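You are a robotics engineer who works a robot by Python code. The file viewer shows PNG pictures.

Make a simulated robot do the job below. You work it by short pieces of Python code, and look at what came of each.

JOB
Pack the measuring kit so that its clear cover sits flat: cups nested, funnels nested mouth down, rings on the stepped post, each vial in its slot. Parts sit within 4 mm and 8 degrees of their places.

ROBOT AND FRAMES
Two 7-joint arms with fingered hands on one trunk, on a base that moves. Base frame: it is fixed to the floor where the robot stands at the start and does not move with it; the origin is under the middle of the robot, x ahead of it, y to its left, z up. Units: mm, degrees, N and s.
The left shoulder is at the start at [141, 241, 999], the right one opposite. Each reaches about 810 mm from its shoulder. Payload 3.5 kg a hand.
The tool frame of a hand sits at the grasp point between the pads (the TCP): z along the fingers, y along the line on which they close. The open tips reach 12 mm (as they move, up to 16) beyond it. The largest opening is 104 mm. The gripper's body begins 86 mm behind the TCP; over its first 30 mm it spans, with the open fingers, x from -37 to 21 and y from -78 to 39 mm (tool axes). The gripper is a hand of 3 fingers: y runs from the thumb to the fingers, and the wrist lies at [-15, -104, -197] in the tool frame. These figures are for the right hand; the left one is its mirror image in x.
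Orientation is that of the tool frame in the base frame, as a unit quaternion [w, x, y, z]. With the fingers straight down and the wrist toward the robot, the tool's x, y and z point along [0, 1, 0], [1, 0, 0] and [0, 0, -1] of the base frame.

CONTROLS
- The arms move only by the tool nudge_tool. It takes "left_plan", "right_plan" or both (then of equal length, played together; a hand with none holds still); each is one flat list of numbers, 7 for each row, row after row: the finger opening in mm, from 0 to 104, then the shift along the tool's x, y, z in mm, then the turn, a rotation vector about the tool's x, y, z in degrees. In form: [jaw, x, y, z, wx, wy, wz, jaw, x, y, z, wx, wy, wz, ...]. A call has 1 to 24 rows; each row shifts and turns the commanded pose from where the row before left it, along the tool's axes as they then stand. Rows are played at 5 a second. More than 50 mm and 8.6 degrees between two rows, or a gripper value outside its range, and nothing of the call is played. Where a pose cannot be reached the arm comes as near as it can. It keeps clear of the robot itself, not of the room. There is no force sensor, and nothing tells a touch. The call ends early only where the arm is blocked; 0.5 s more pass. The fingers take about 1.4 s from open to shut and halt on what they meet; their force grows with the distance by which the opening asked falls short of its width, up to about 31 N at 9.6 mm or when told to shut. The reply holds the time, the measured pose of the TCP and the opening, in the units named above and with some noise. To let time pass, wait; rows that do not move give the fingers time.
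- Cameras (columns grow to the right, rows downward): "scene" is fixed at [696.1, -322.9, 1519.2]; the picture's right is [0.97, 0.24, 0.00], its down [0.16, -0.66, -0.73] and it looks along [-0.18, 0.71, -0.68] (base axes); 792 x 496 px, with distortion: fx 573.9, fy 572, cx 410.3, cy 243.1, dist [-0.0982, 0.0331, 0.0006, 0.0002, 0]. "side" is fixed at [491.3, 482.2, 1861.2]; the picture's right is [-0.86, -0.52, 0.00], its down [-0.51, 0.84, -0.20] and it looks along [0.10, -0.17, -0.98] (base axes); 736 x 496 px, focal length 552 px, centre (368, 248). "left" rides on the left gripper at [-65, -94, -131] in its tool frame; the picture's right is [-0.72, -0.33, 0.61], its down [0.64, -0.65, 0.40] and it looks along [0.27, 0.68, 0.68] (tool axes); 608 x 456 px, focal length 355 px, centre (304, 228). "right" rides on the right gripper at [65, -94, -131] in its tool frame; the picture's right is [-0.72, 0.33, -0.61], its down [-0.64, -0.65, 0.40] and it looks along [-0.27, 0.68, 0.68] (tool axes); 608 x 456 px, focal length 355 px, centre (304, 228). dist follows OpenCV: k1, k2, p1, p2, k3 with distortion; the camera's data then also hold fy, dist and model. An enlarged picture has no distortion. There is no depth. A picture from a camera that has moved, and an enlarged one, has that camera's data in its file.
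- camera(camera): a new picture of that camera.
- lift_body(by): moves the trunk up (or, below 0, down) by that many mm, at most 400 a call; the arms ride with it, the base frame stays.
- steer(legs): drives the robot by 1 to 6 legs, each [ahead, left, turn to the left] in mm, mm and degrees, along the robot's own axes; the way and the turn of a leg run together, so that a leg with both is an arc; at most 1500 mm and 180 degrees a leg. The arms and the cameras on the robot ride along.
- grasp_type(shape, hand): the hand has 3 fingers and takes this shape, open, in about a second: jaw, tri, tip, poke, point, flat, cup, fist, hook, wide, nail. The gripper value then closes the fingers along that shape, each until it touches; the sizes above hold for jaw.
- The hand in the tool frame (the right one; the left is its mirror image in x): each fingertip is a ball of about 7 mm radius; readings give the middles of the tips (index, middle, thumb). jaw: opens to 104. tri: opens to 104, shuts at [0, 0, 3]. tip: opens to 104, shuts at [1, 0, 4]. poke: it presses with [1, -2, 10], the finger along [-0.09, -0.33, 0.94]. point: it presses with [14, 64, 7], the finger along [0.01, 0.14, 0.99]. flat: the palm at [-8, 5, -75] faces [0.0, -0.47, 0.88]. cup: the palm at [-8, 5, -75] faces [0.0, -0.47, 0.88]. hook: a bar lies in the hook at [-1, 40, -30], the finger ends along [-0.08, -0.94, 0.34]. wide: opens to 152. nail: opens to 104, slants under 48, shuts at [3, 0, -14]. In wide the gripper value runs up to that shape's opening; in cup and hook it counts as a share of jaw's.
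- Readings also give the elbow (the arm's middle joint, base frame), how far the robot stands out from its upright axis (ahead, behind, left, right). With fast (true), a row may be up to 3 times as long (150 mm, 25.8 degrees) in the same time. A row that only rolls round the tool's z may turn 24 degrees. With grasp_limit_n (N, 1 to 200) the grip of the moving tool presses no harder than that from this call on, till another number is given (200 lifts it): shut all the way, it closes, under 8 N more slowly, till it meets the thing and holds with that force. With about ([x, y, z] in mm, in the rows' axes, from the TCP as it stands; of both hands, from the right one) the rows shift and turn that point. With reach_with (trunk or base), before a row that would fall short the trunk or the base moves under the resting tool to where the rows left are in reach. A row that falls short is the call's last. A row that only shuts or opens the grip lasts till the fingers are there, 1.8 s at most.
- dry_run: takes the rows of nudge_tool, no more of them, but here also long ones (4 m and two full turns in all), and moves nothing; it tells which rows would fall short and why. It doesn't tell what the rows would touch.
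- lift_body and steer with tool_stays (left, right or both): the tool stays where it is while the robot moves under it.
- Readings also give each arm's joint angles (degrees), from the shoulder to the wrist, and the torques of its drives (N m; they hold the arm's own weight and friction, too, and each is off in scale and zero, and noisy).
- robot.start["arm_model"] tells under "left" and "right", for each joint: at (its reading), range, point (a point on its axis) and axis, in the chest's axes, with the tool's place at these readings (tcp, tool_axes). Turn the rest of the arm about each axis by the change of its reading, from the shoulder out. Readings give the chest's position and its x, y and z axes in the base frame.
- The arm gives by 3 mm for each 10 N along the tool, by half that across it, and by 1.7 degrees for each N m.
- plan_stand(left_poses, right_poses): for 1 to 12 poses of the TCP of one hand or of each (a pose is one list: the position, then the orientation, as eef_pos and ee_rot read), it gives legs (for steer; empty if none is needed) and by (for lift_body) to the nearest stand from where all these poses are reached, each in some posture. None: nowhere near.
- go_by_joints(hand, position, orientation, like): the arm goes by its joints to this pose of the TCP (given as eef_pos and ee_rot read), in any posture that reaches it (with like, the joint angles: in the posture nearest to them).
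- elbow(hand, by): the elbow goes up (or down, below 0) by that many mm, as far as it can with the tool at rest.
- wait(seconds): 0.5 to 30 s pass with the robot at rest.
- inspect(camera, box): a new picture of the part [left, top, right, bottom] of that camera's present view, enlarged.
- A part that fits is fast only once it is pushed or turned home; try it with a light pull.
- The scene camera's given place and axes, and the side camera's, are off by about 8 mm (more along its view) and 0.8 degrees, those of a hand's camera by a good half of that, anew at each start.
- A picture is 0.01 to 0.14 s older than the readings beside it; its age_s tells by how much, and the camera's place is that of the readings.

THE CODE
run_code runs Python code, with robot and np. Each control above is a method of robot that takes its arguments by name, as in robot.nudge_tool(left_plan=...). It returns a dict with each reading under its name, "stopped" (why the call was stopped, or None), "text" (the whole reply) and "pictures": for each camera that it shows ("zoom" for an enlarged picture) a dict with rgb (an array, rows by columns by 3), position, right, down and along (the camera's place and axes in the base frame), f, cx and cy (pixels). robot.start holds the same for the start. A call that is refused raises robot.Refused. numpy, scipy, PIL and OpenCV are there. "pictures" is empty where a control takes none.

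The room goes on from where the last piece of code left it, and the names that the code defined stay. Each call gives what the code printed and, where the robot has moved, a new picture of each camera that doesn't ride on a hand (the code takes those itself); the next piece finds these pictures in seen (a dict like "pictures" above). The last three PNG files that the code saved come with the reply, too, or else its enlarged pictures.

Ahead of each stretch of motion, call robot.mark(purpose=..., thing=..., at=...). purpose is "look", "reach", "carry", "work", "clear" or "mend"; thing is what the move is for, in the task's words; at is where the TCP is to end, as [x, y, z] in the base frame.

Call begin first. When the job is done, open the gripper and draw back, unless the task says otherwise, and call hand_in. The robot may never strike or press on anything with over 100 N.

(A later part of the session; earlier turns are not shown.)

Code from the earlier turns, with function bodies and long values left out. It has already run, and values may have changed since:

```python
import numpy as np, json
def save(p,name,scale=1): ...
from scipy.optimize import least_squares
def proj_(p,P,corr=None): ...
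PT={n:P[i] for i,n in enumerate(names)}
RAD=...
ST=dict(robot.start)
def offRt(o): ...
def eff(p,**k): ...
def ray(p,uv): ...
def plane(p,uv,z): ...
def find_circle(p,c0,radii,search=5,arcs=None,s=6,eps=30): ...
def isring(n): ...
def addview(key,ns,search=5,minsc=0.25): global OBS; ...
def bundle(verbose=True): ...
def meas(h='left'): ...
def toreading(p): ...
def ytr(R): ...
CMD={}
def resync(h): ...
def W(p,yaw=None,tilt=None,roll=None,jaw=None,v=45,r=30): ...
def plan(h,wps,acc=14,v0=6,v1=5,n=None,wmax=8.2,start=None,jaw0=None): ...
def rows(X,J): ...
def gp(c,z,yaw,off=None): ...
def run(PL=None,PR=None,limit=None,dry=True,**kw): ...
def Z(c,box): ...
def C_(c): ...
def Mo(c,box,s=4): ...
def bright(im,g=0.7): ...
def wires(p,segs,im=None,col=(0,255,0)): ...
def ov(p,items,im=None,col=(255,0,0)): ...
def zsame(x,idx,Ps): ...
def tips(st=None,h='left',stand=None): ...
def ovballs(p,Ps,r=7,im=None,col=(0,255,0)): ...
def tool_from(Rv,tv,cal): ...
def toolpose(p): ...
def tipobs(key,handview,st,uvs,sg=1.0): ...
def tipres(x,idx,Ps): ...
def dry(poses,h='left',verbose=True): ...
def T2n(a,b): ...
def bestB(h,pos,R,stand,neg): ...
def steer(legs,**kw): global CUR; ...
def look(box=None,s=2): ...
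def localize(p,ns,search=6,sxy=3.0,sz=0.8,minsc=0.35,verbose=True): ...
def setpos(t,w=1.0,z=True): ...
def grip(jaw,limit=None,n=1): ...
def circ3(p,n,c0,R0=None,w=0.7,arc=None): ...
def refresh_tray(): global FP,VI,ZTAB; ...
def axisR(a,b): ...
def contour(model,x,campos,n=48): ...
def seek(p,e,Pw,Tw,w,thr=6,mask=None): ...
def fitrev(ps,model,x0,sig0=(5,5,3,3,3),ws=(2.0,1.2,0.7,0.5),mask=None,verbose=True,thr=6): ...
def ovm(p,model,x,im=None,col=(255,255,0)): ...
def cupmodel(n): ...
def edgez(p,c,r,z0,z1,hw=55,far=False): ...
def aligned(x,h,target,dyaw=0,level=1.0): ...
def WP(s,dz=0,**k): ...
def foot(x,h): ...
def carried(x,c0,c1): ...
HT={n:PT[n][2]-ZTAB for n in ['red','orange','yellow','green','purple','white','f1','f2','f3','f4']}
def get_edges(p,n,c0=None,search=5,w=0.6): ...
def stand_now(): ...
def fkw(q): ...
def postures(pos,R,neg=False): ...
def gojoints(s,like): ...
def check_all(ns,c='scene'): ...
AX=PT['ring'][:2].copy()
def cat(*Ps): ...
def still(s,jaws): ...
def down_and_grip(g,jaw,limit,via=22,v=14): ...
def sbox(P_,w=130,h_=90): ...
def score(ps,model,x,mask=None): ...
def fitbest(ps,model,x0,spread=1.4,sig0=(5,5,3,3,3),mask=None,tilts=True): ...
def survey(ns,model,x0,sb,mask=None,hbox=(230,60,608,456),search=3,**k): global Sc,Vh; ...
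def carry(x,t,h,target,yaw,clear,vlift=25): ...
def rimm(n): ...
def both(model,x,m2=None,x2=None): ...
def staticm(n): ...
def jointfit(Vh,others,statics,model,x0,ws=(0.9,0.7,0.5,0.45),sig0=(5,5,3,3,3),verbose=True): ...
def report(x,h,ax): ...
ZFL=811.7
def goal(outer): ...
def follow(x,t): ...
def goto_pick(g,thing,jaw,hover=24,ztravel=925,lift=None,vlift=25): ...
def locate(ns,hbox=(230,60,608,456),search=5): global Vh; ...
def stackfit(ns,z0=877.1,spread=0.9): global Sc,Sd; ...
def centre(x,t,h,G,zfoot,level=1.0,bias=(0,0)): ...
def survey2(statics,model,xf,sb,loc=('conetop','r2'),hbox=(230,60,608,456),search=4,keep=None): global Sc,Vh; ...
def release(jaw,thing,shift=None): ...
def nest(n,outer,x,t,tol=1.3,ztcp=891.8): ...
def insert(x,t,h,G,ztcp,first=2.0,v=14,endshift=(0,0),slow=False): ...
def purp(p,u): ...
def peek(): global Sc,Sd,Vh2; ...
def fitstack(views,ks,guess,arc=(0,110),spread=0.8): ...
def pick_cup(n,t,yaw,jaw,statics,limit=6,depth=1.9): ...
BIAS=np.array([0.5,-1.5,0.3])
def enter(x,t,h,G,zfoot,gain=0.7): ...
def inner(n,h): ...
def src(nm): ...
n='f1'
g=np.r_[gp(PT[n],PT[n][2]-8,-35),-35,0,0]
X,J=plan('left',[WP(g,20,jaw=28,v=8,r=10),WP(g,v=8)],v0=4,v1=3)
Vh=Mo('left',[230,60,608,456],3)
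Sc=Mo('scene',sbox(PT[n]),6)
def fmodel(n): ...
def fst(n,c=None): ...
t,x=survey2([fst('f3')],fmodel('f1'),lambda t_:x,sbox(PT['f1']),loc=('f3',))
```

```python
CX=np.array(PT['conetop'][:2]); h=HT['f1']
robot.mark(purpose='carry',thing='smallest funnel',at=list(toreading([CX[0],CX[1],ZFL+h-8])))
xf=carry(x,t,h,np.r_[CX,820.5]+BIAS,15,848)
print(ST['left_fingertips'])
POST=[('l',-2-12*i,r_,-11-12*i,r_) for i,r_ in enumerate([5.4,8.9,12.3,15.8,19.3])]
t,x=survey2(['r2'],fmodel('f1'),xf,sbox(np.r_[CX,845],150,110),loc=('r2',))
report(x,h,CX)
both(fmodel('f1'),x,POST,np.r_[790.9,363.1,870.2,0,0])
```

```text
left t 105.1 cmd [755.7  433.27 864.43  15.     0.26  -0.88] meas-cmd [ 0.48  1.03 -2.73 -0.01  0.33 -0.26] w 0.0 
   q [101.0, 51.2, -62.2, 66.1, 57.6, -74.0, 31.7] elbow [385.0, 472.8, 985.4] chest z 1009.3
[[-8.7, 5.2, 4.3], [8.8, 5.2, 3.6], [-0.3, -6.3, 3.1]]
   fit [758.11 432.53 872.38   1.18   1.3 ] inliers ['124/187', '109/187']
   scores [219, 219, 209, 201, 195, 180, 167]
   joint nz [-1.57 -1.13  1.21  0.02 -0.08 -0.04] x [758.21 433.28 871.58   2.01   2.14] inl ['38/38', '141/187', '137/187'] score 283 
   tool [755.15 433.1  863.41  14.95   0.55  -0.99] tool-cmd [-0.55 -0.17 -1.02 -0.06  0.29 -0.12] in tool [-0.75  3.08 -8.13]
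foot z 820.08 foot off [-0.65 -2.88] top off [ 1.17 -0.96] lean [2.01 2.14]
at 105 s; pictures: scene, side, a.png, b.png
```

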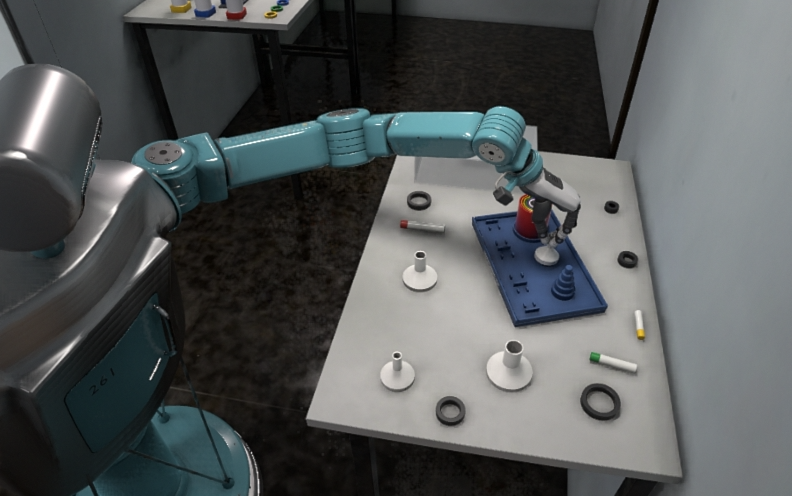

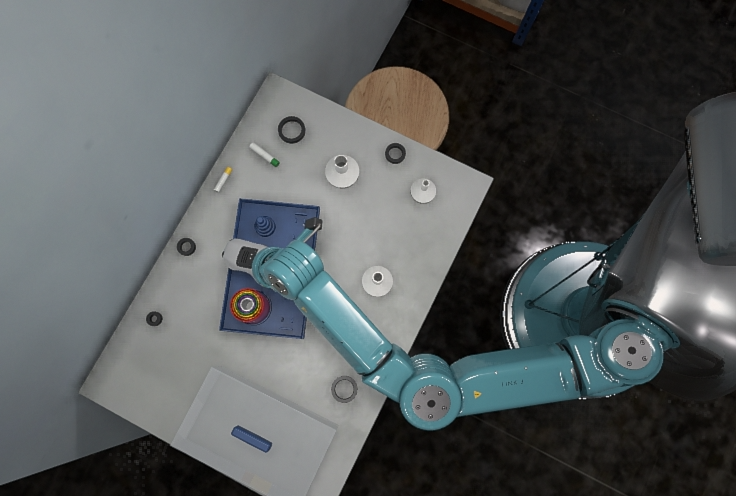

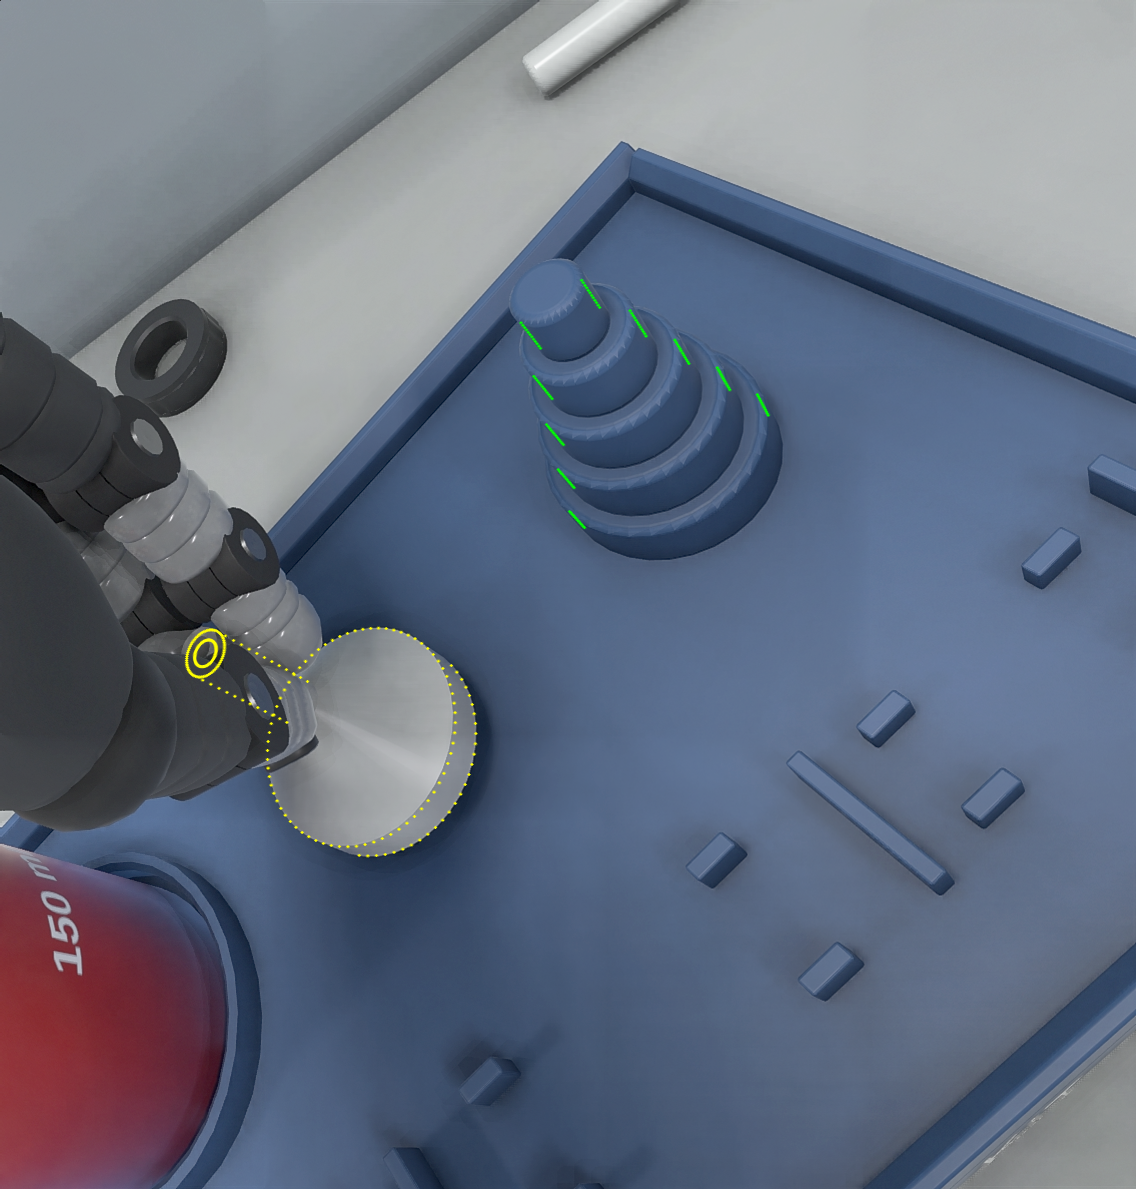

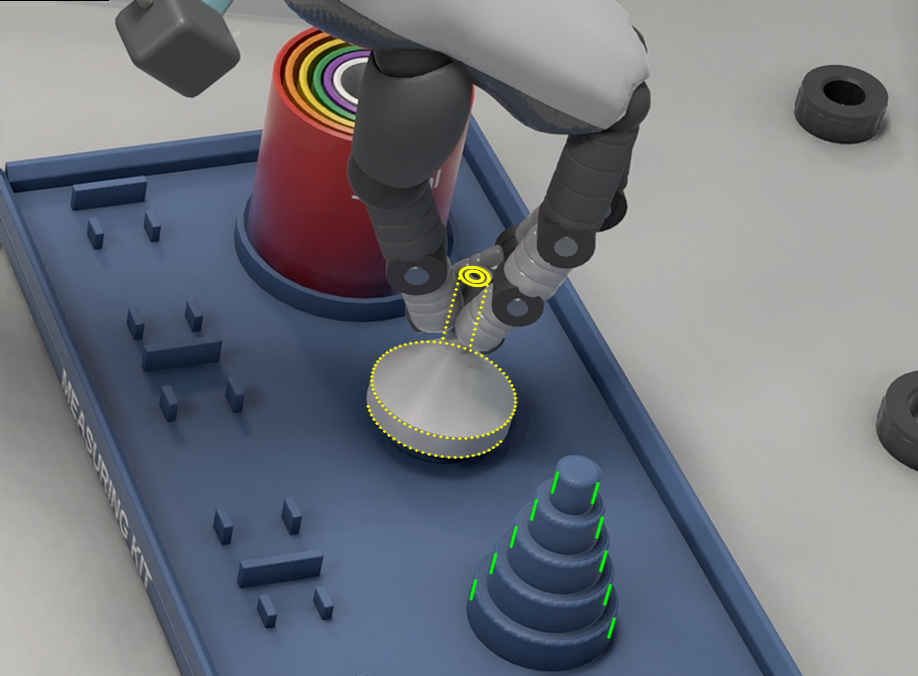

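```python
Sp=Mo('scene',sbox(np.r_[790.9,363.1,840],70,80),6)
def postm(q):
    # q: top z offset handled in x; step radii r0,dr ; step height dz, first step height d0
    r0,dr,d0,dz=q; m=[]
    for i in range(5):
        r_=r0+dr*i; zb=-d0-dz*i; zt=zb+(d0 if i==0 else dz)
        m+=[('c',zb,r_,(0,65)),('l',zt-1.5,r_,zb+0.5,r_)]
    return m
def fitshape(views,mk,q0,x0,sq,sx,ws=(1.2,.8,.6,.45),freenz=True):
    nq=len(q0); v=np.r_[q0,x0[:3],views[0].get('nz',np.zeros(6))]; v0=v.copy()
    def cons(v):
        es=[eff(views[0],nz=v[nq+3:]) if freenz else eff(views[0])]+[eff(p) for p in views[1:]]
        return [(p,e,contour(mk(v[:nq]),np.r_[v[nq:nq+3],0,0],e['position'])) for p,e in zip(views,es)]
    for w in ws:
        ms=[seek(p,e,c[0],c[1],w,thr=3) for p,e,c in cons(v)]; s0=max(.12,w/4)
        def raw(v): return [(((proj_(e,c[0])-m[0])*m[1]).sum(1)/m[2])[m[3]] for (p,e,c),m in zip(cons(v),ms)]
        def res(v):
            d=np.concatenate(raw(v))/s0; return np.r_[np.sign(d)*np.sqrt(np.log1p(d*d))*.5,(v-v0)/np.r_[sq,sx,1.5,1.5,1,.1,.1,.1]]
        v=least_squares(res,v).x
    print('shape',v[:nq],'x',v[nq:nq+3],'nz',v[nq+3:],[f'{(np.abs(d)<0.3).sum()}/{len(m[3])}' for d,m in zip(raw(v),ms)])
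    return v[:nq],v[nq:nq+3],v[nq+3:]
q,xp,nz=fitshape([Vh,Sp],postm,[5.5,3.5,11,12],np.r_[790.9,363.1,870.4],[.5,.1,1,.3],[.5,.5,.3])
V2=dict(Vh); V2['nz']=nz
save(ovm(V2,postm(q),xp)[200:620,450:850],'a.png',2.5); save(ovm(Sp,postm(q),xp),'b.png',2)
```

```text
shape [ 5.92  3.51 11.31 11.97] x [790.72 363.04 870.37] nz [-1.66 -0.76  1.36  0.01 -0.13  0.01] ['200/205', '200/205']
at 105 s; pictures: a.png, b.png
```

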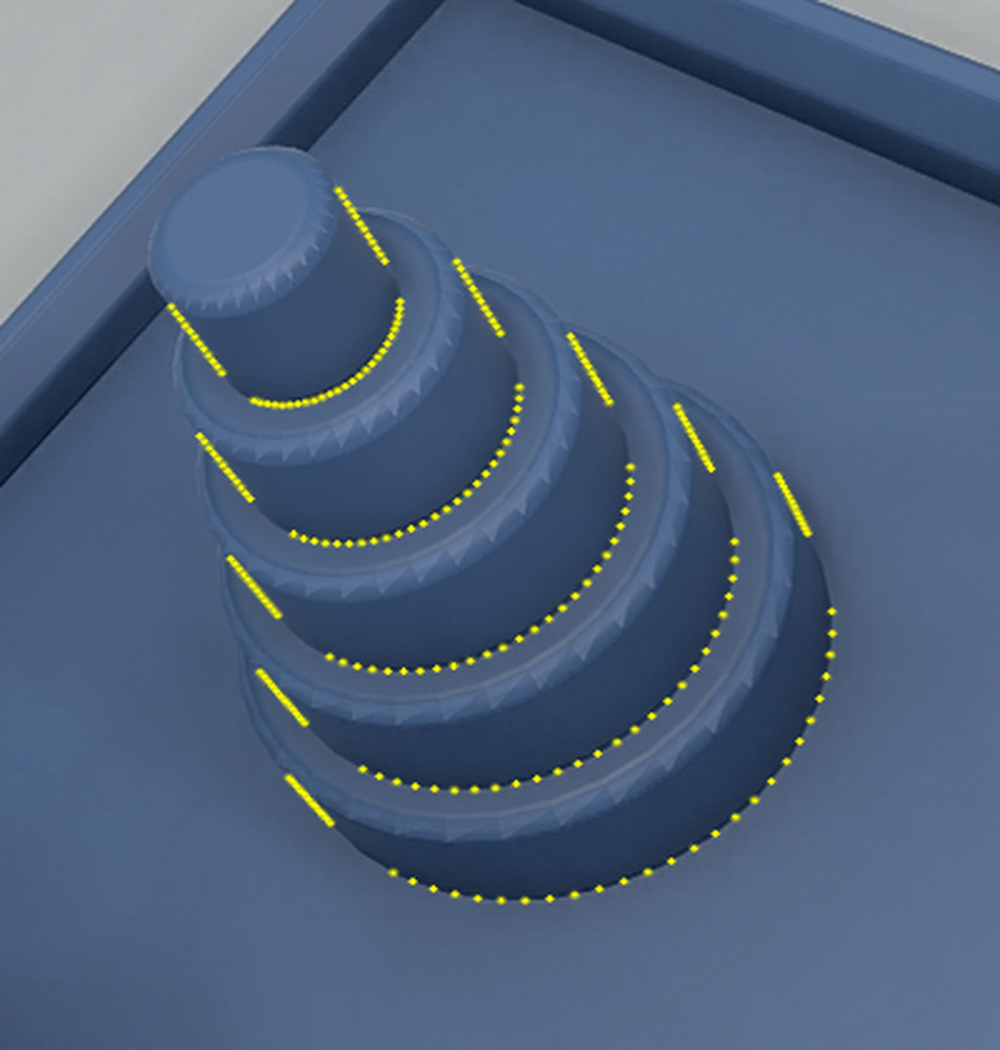

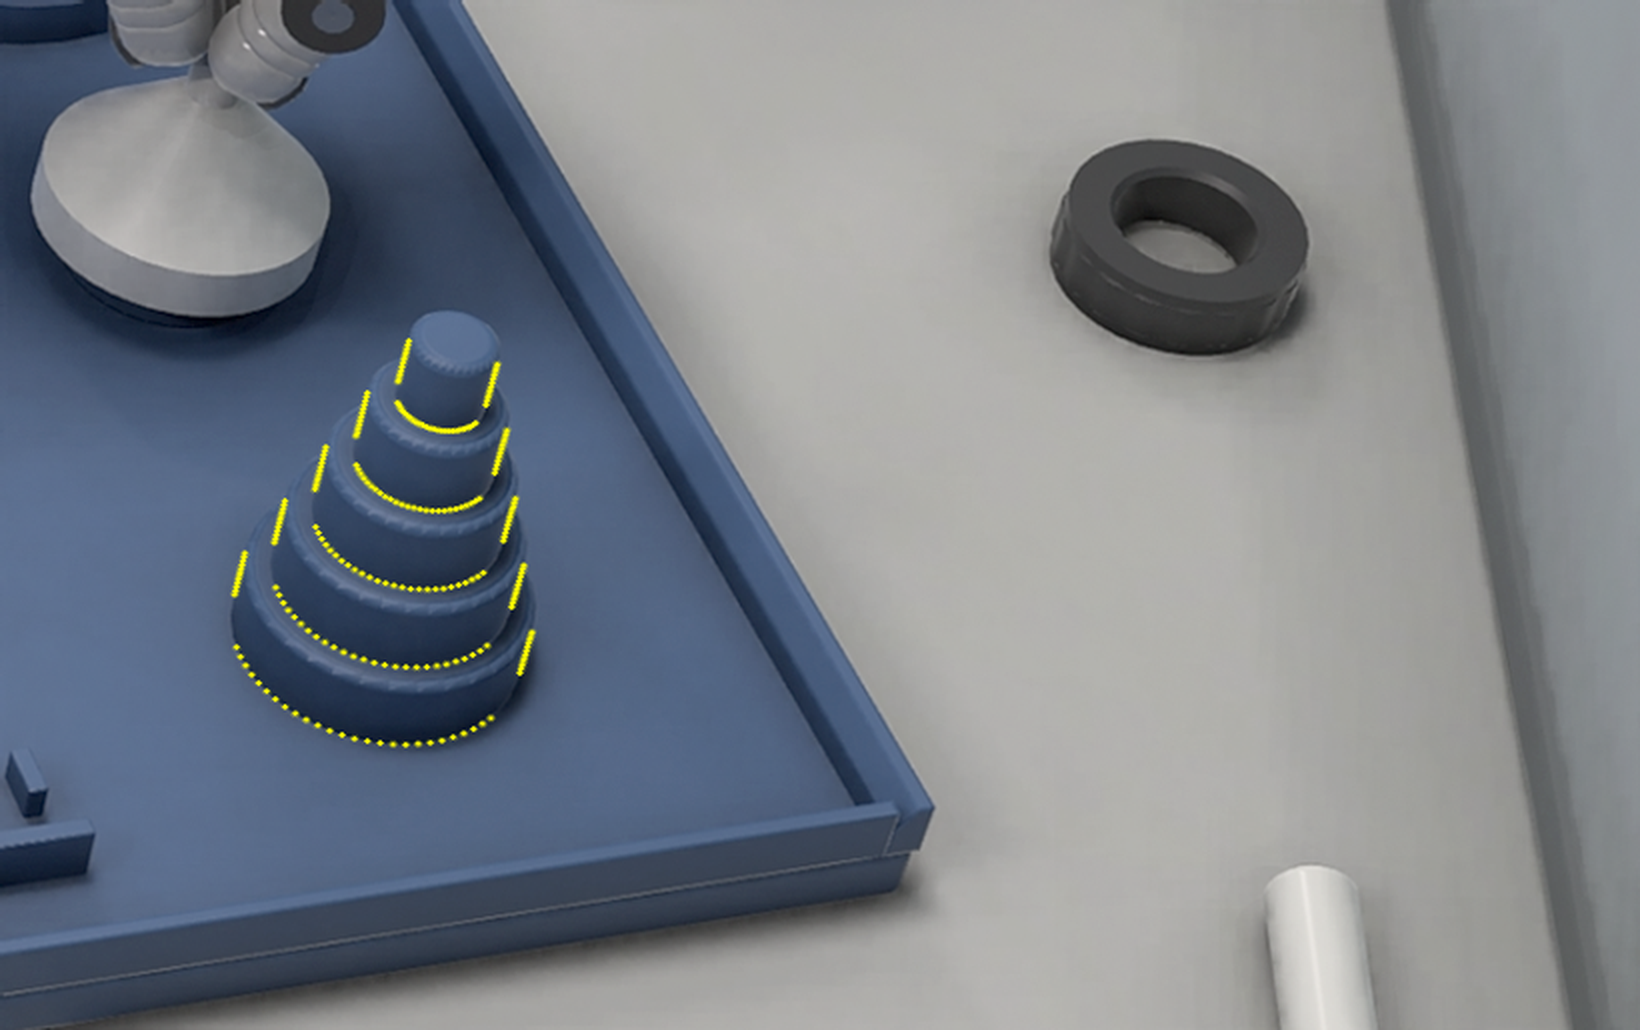

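```python
POSTM=postm(q); XP=np.r_[xp,0,0]; PS=(POSTM,XP); PX=xp[:2].copy()
def fmodel2(n):
    # without the spout, which the fingers hide
    h=HT[n]; i=int(n[1])-1; rs=[20.9,25.6,30,34.5][i]
    return [('c',-h+7.8,rs,'all'),('c',-h+0.3,rs,'near')]
t,x,_=jointfit(Vh,[Sc],['r2',PS],fmodel2('f1'),x); report(x,h,CX)
t,x,_=jointfit(Vh,[Sc],['r2',PS],fmodel('f1'),x); report(x,h,CX)
Sd=Mo('side',[200,180,340,340],6); save(ovm(Sd,fmodel('f1'),x),'c.png')
save(ovm(Vh,fmodel('f1'),x)[560:900,150:520],'a.png',3); save(ovm(Sc,fmodel('f1'),x)[220:500,330:570],'b.png',4)
```

```text
joint nz [-1.66 -0.67  1.   -0.05 -0.12  0.02] x [759.22 434.31 871.56   3.19   3.35] inl ['38/38', '198/205', '62/67', '43/67'] score 324 
   tool [755.24 433.34 863.17  14.92   0.59  -1.08] tool-cmd [-0.46  0.07 -1.26 -0.08  0.33 -0.21] in tool [-0.24  4.18 -8.35]
foot z 820.16 foot off [-0.7  -2.94] top off [2.17 0.07] lean [3.19 3.35]
   joint nz [-1.68 -0.66  0.94 -0.06 -0.12  0.03] x [759.24 434.47 871.69   3.29   3.65] inl ['38/38', '198/205', '160/187', '166/187'] score 529 
   tool [755.25 433.34 863.12  14.93   0.6   -1.09] tool-cmd [-0.45  0.07 -1.31 -0.08  0.34 -0.22] in tool [-0.1   4.24 -8.53]
foot z 820.31 foot off [-0.77 -3.05] top off [2.19 0.23] lean [3.29 3.65]
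at 105 s; pictures: c.png, a.png, b.png
```

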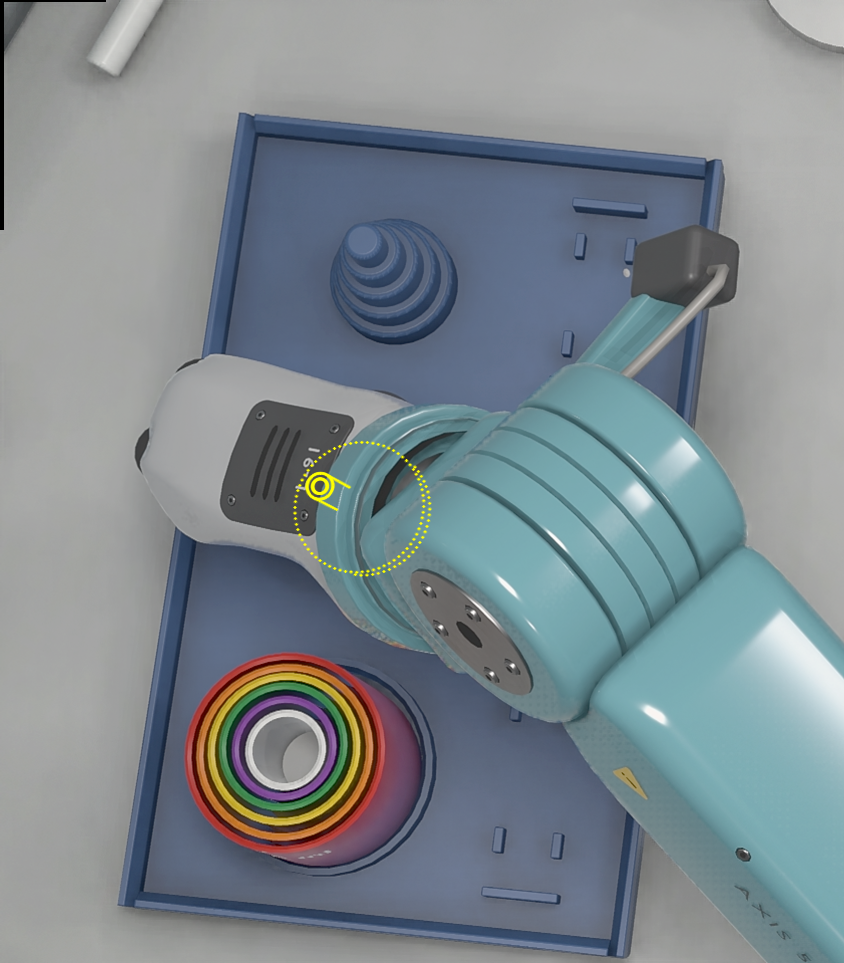

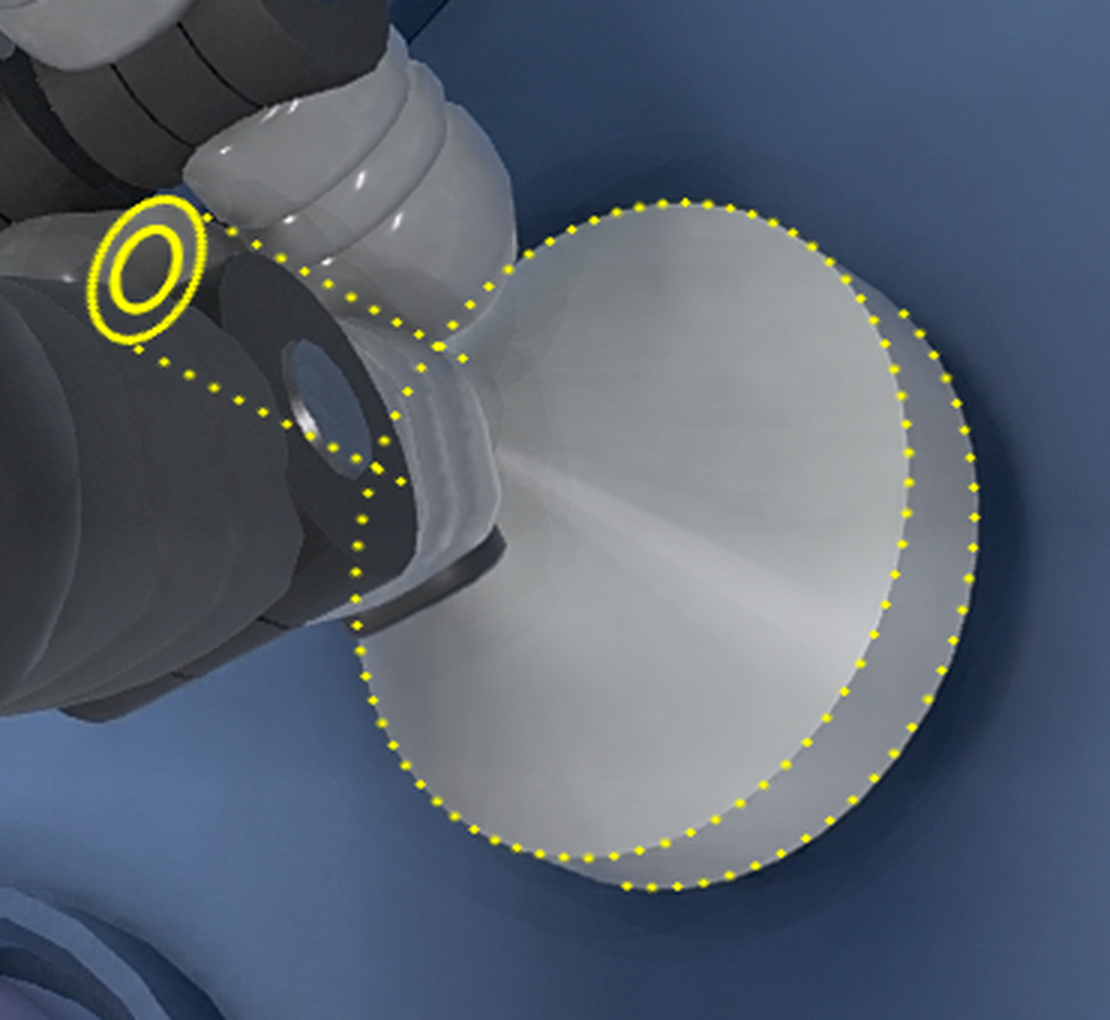

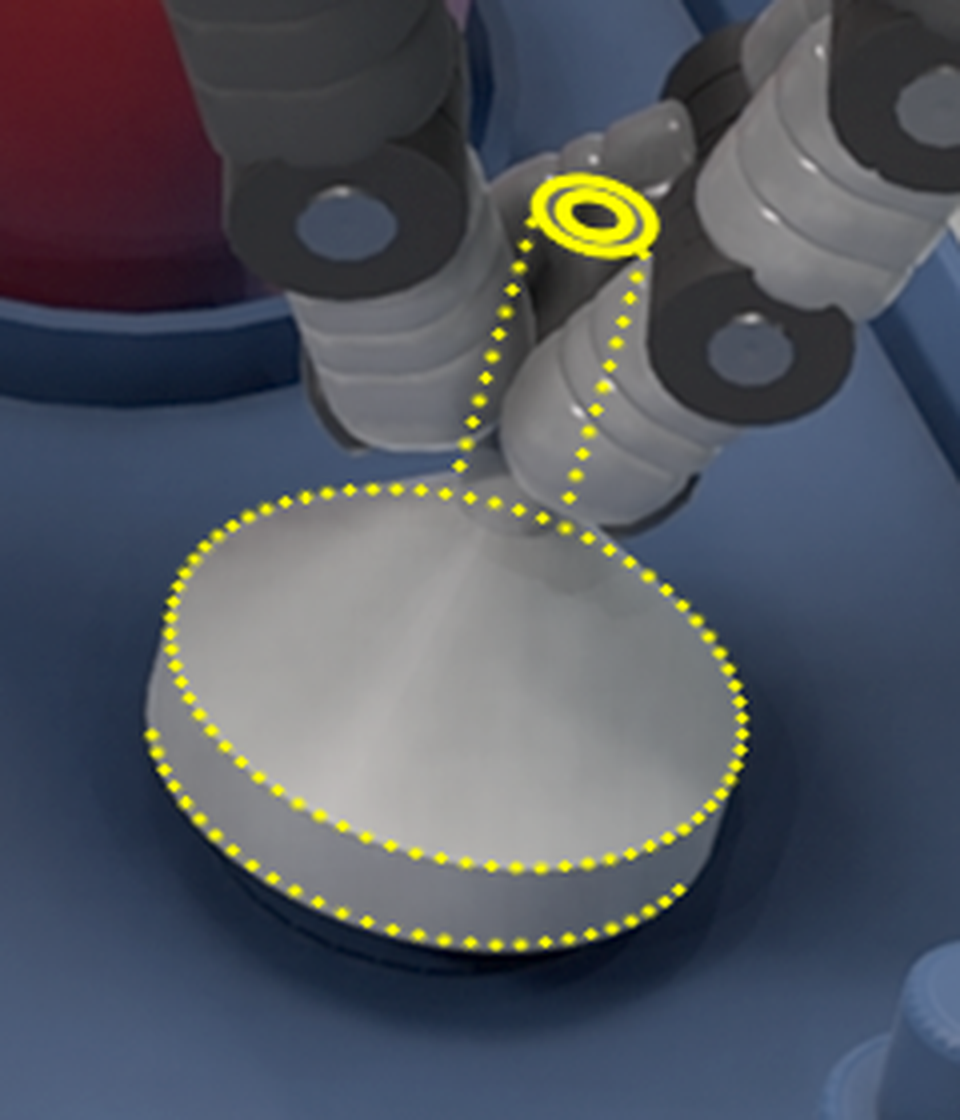

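```python
CX=(AX[:2]+PX)/2*0.5+np.array([757.05,434.3])*0.5; print(CX)
centre(x,t,h,CX,817.0,level=0.85)
print(ST['left_fingertips'])
SBC=sbox(np.r_[CX,845],150,110)
def surv(n,x,t,st=None,m=None):
    m=m or fmodel(n)
    t,x=survey2(st or ['r2',PS],m,follow(x,t),SBC,loc=('r2',))
    t,x,_=jointfit(Vh,[Sc],st or ['r2',PS],m,x,verbose=False)
    report(x,HT[n],CX); return t,x
t,x=surv('f1',x,t)
both(fmodel('f1'),x)
```

```text
[757.01 434.55]
left t 105.8 cmd [753.89 434.37 859.76  15.     3.76   1.4 ] meas-cmd [ 2.09  0.03 -0.36  0.04  0.08 -0.19] w 0.0 
   q [99.6, 53.0, -63.0, 71.2, 53.9, -72.5, 35.0] elbow [375.1, 480.8, 981.0] chest z 1009.3
[[-8.7, 5.2, 4.3], [8.8, 5.2, 3.6], [-0.3, -6.3, 3.1]]
   fit [758.39 435.85 869.22   0.99   0.78] inliers ['162/187', '161/187']
   scores [308, 307, 252, 242, 237, 230, 216]
   joint nz [-1.37  0.14 -0.12  0.06 -0.15  0.03] x [758.39 435.81 869.25   0.98   0.77] inl ['36/38', '200/205', '165/187', '160/187'] score 533 
   tool [754.64 435.04 860.48  14.88   3.76   1.24] tool-cmd [ 0.75  0.67  0.72 -0.12  0.   -0.16] in tool [-0.03  4.39 -8.5 ]
foot z 817.68 foot off [0.5  0.59] top off [1.38 1.28] lean [0.98 0.77]
at 106 s; pictures: scene, side, a.png, b.png
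```

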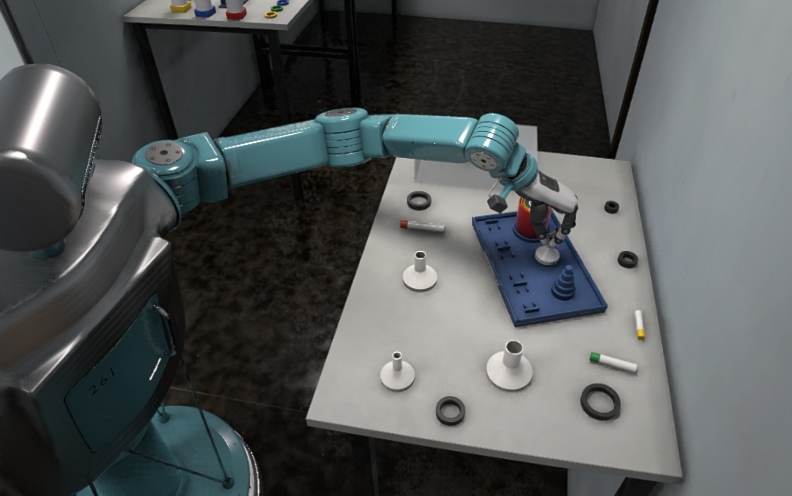

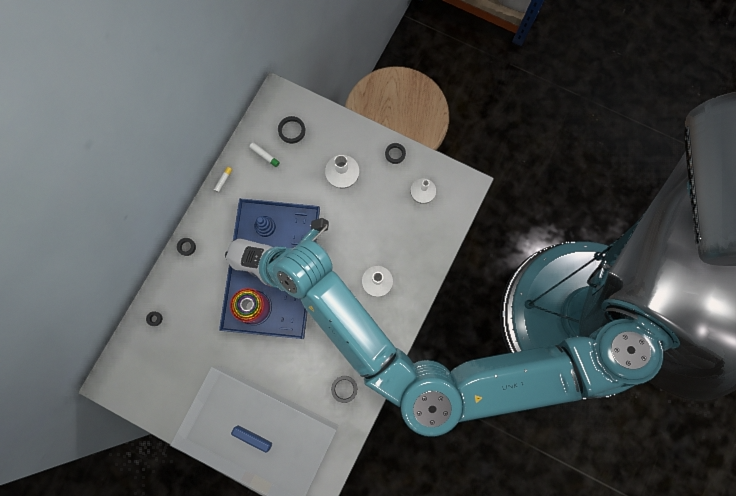

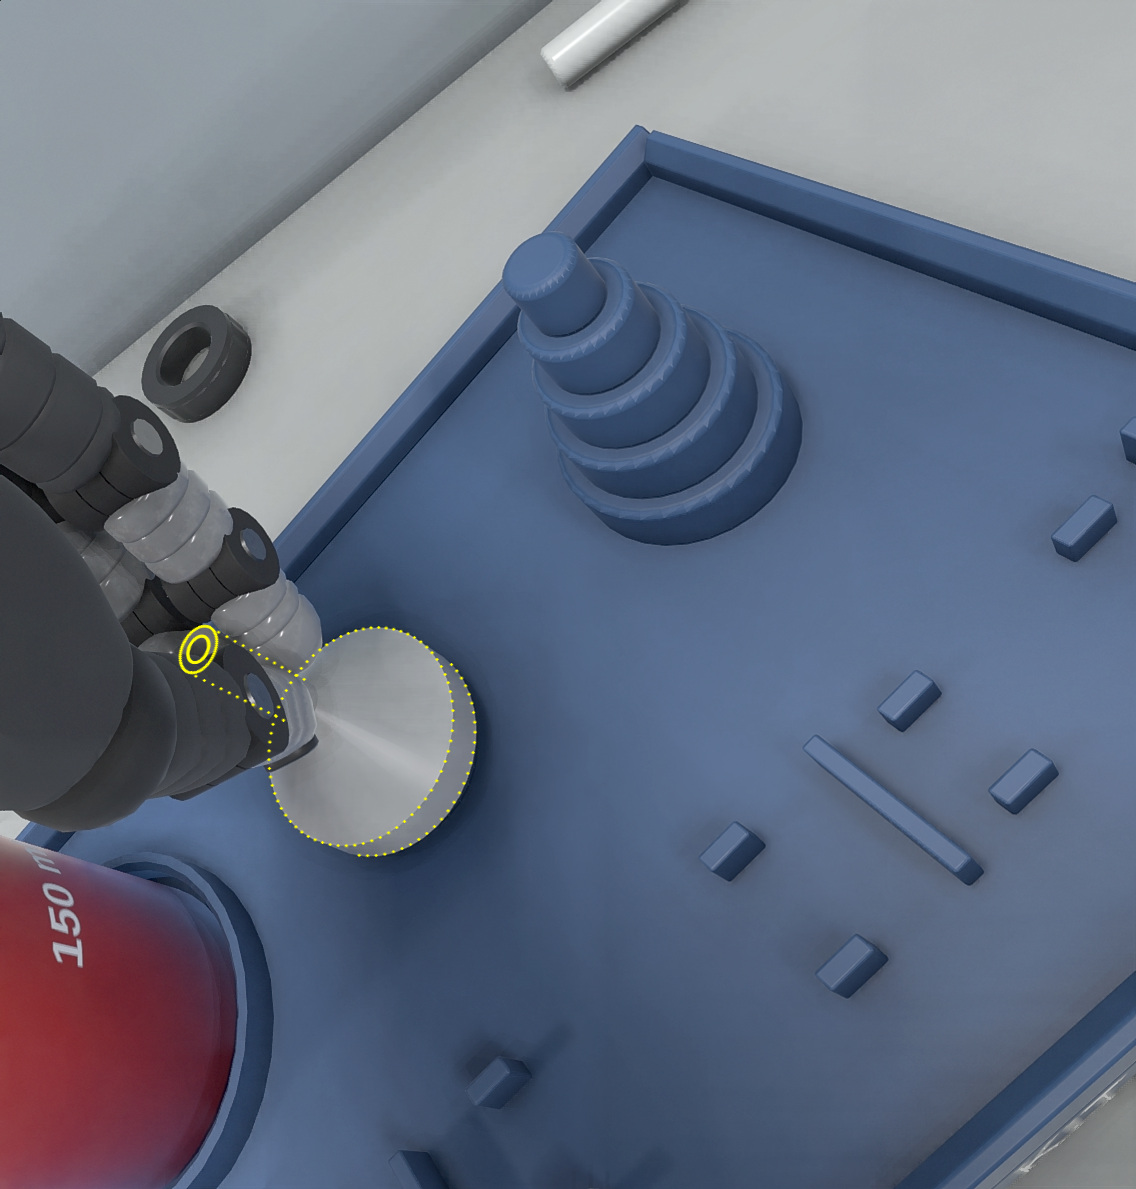

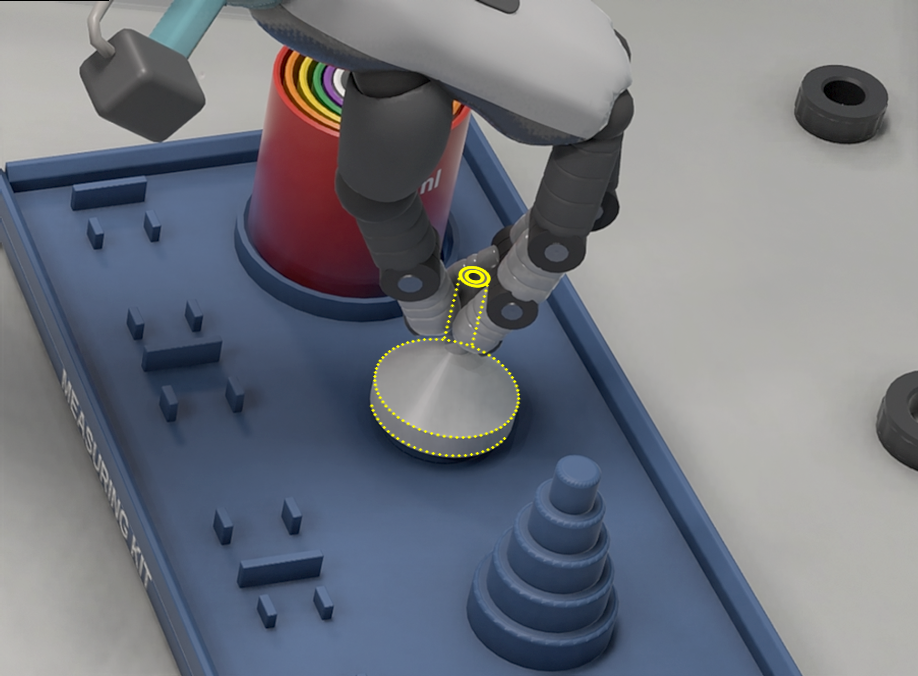

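```python
enter(x,t,h,CX,811.7,gain=0.6)
t,x=surv('f1',x,t)
both(fmodel('f1'),x)
```

```text
left t 106.6 cmd [754.34 434.69 854.5   15.     3.76   1.4 ] meas-cmd [ 0.84 -0.19 -1.6  -0.12 -0.11 -0.32] w 0.0 
   q [98.8, 53.1, -63.1, 71.3, 53.7, -71.8, 35.2] elbow [375.6, 480.3, 977.3] chest z 1009.3
   fit [758.23 435.2  863.32   0.53   0.45] inliers ['166/187', '160/187']
   scores [307, 307, 245, 233, 233, 231, 199]
   joint nz [-1.21 -0.03  0.02 -0.05 -0.05 -0.  ] x [758.22 435.21 863.31   0.53   0.45] inl ['38/38', '203/205', '165/187', '158/187'] score 539 
   tool [754.43 434.43 854.61  14.82   3.77   1.21] tool-cmd [ 0.09 -0.26  0.11 -0.18  0.   -0.19] in tool [-0.03  4.43 -8.43]
foot z 811.75 foot off [0.73 0.26] top off [1.21 0.67] lean [0.53 0.46]
at 107 s; pictures: scene, side, a.png, b.png
```

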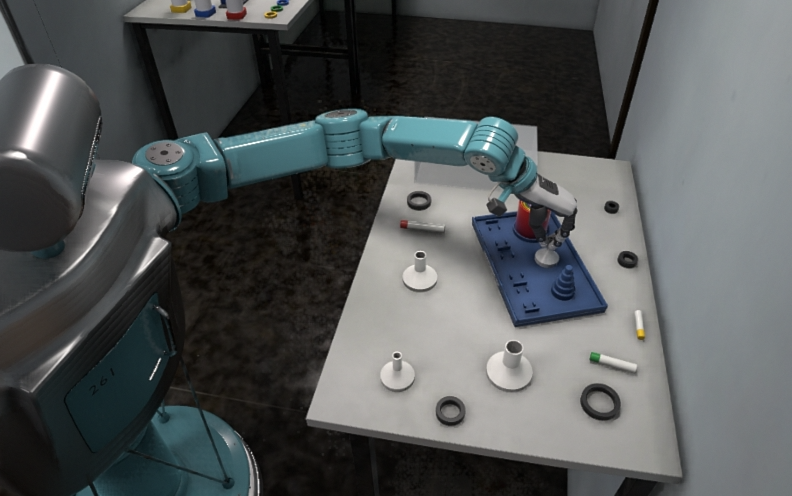

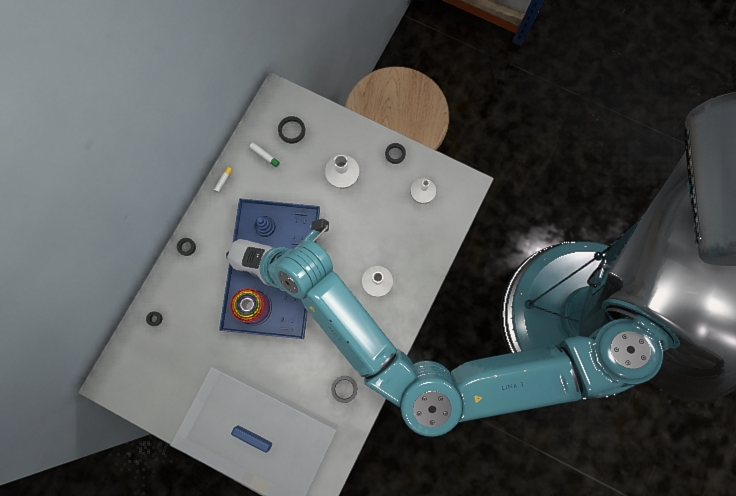

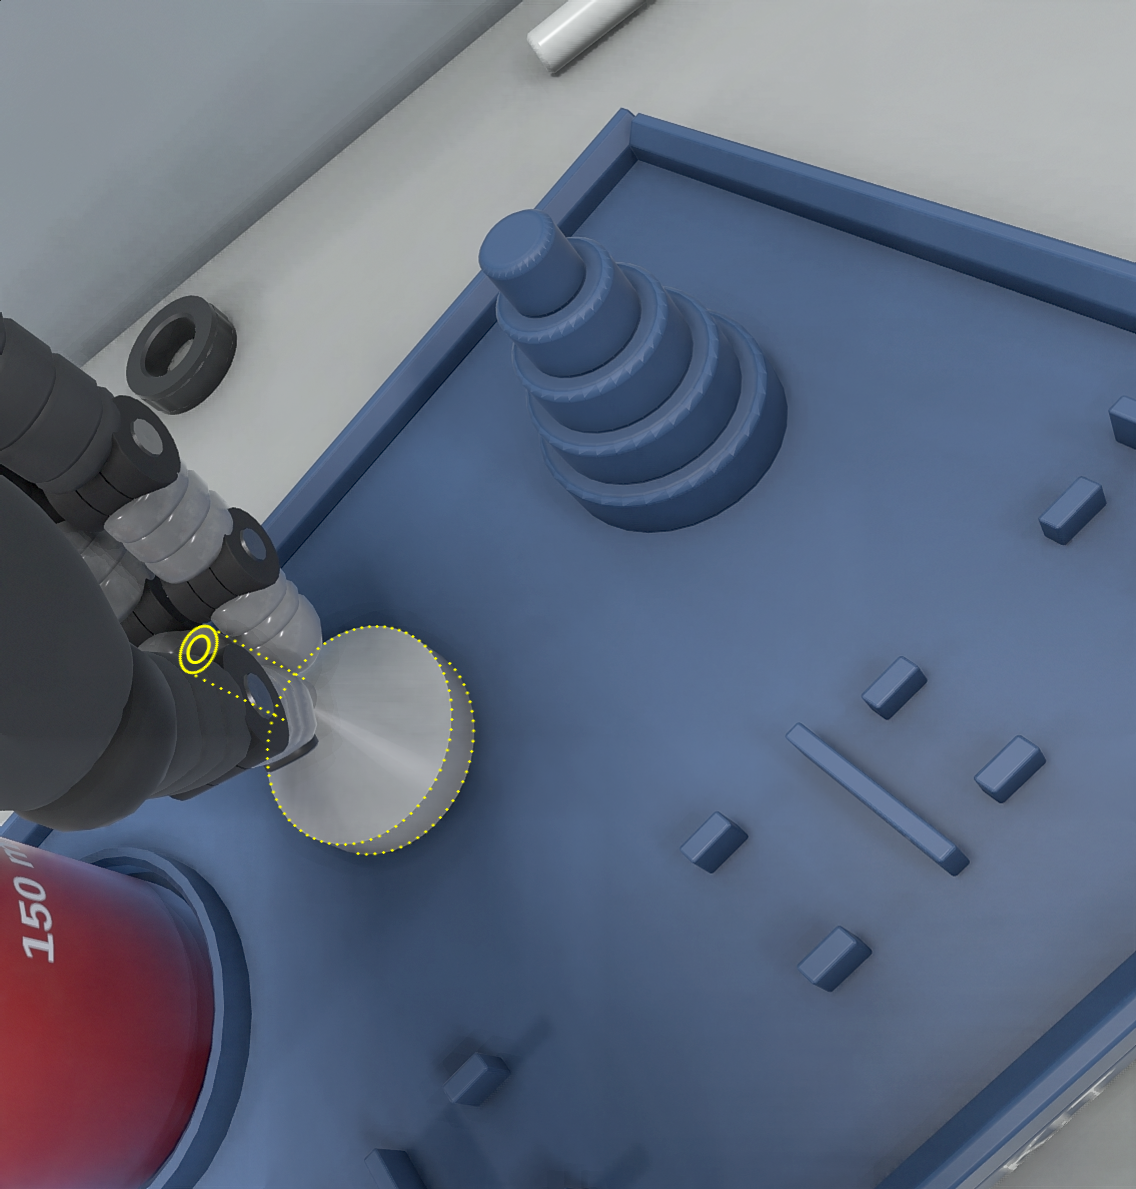

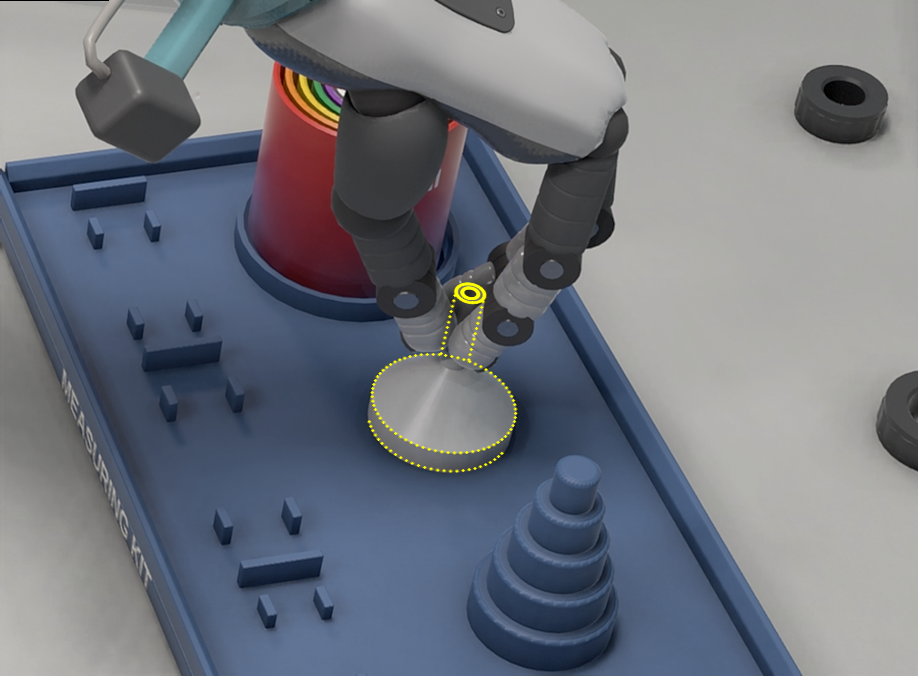

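```python
check_all(['f2','f3','f4'])
release(32,'smallest funnel')
x=fitbest([Mo('scene',SBC,6)],fmodel('f1'),np.r_[x[:3],0,0],sig0=(3,3,.3,1,1)); report(x,h,CX)
CMD['left'][:3]=t[:3]
n='f2'; GO=np.array([0,1.0,0]); g=np.r_[gp(PT[n],PT[n][2]-8,-60),-60,0,0]
goto_pick(g,'second smallest funnel',36,hover=26,ztravel=912)
t=locate(['f2','r3'])
save(ovm(Vh,fmodel('f2'),np.r_[PT['f2'],0,0]),'a.png')
```

```text
f2:0.2(0.95) f3:0.2(0.93) f4:0.0(0.93)
left t 107.6 cmd [754.34 434.69 854.5   15.     3.76   1.4 ] meas-cmd [ 0.84  0.01 -1.9   0.04 -0.11 -0.33] w 32.4 
   q [98.8, 53.2, -63.1, 71.3, 53.7, -71.8, 35.2] elbow [375.6, 480.3, 977.3] chest z 1009.3
   fit [757.84 434.52 863.6    0.03   0.18] inliers ['175/187']
   scores [166, 166, 161, 128, 117, 112, 94]
foot z 812.03 foot off [ 0.81 -0.18] top off [ 0.83 -0.02] lean [0.03 0.18]
left t 110.8 cmd [561.1 138.2 875.4 -60.    0.    0. ] meas-cmd [-1.37  0.94 -2.3  -0.11 -0.02  0.36] w 36.4 
   q [96.1, 48.0, -59.5, 112.2, 84.9, -75.5, 6.0] elbow [389.4, 458.7, 965.7] chest z 1009.7
   f2 [-1.5  0.2] 0.62   r3 [-1.8  0.3] 0.16
   nz [ 1.34 -0.11  0.26 -0.    0.01 -0.  ] cost 0.5 tool [561.18 138.05 873.75 -60.21   0.09   0.31] tool-cmd [ 0.08 -0.14 -1.65 -0.21  0.09  0.31]
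at 111 s; pictures: scene, side, a.png
```

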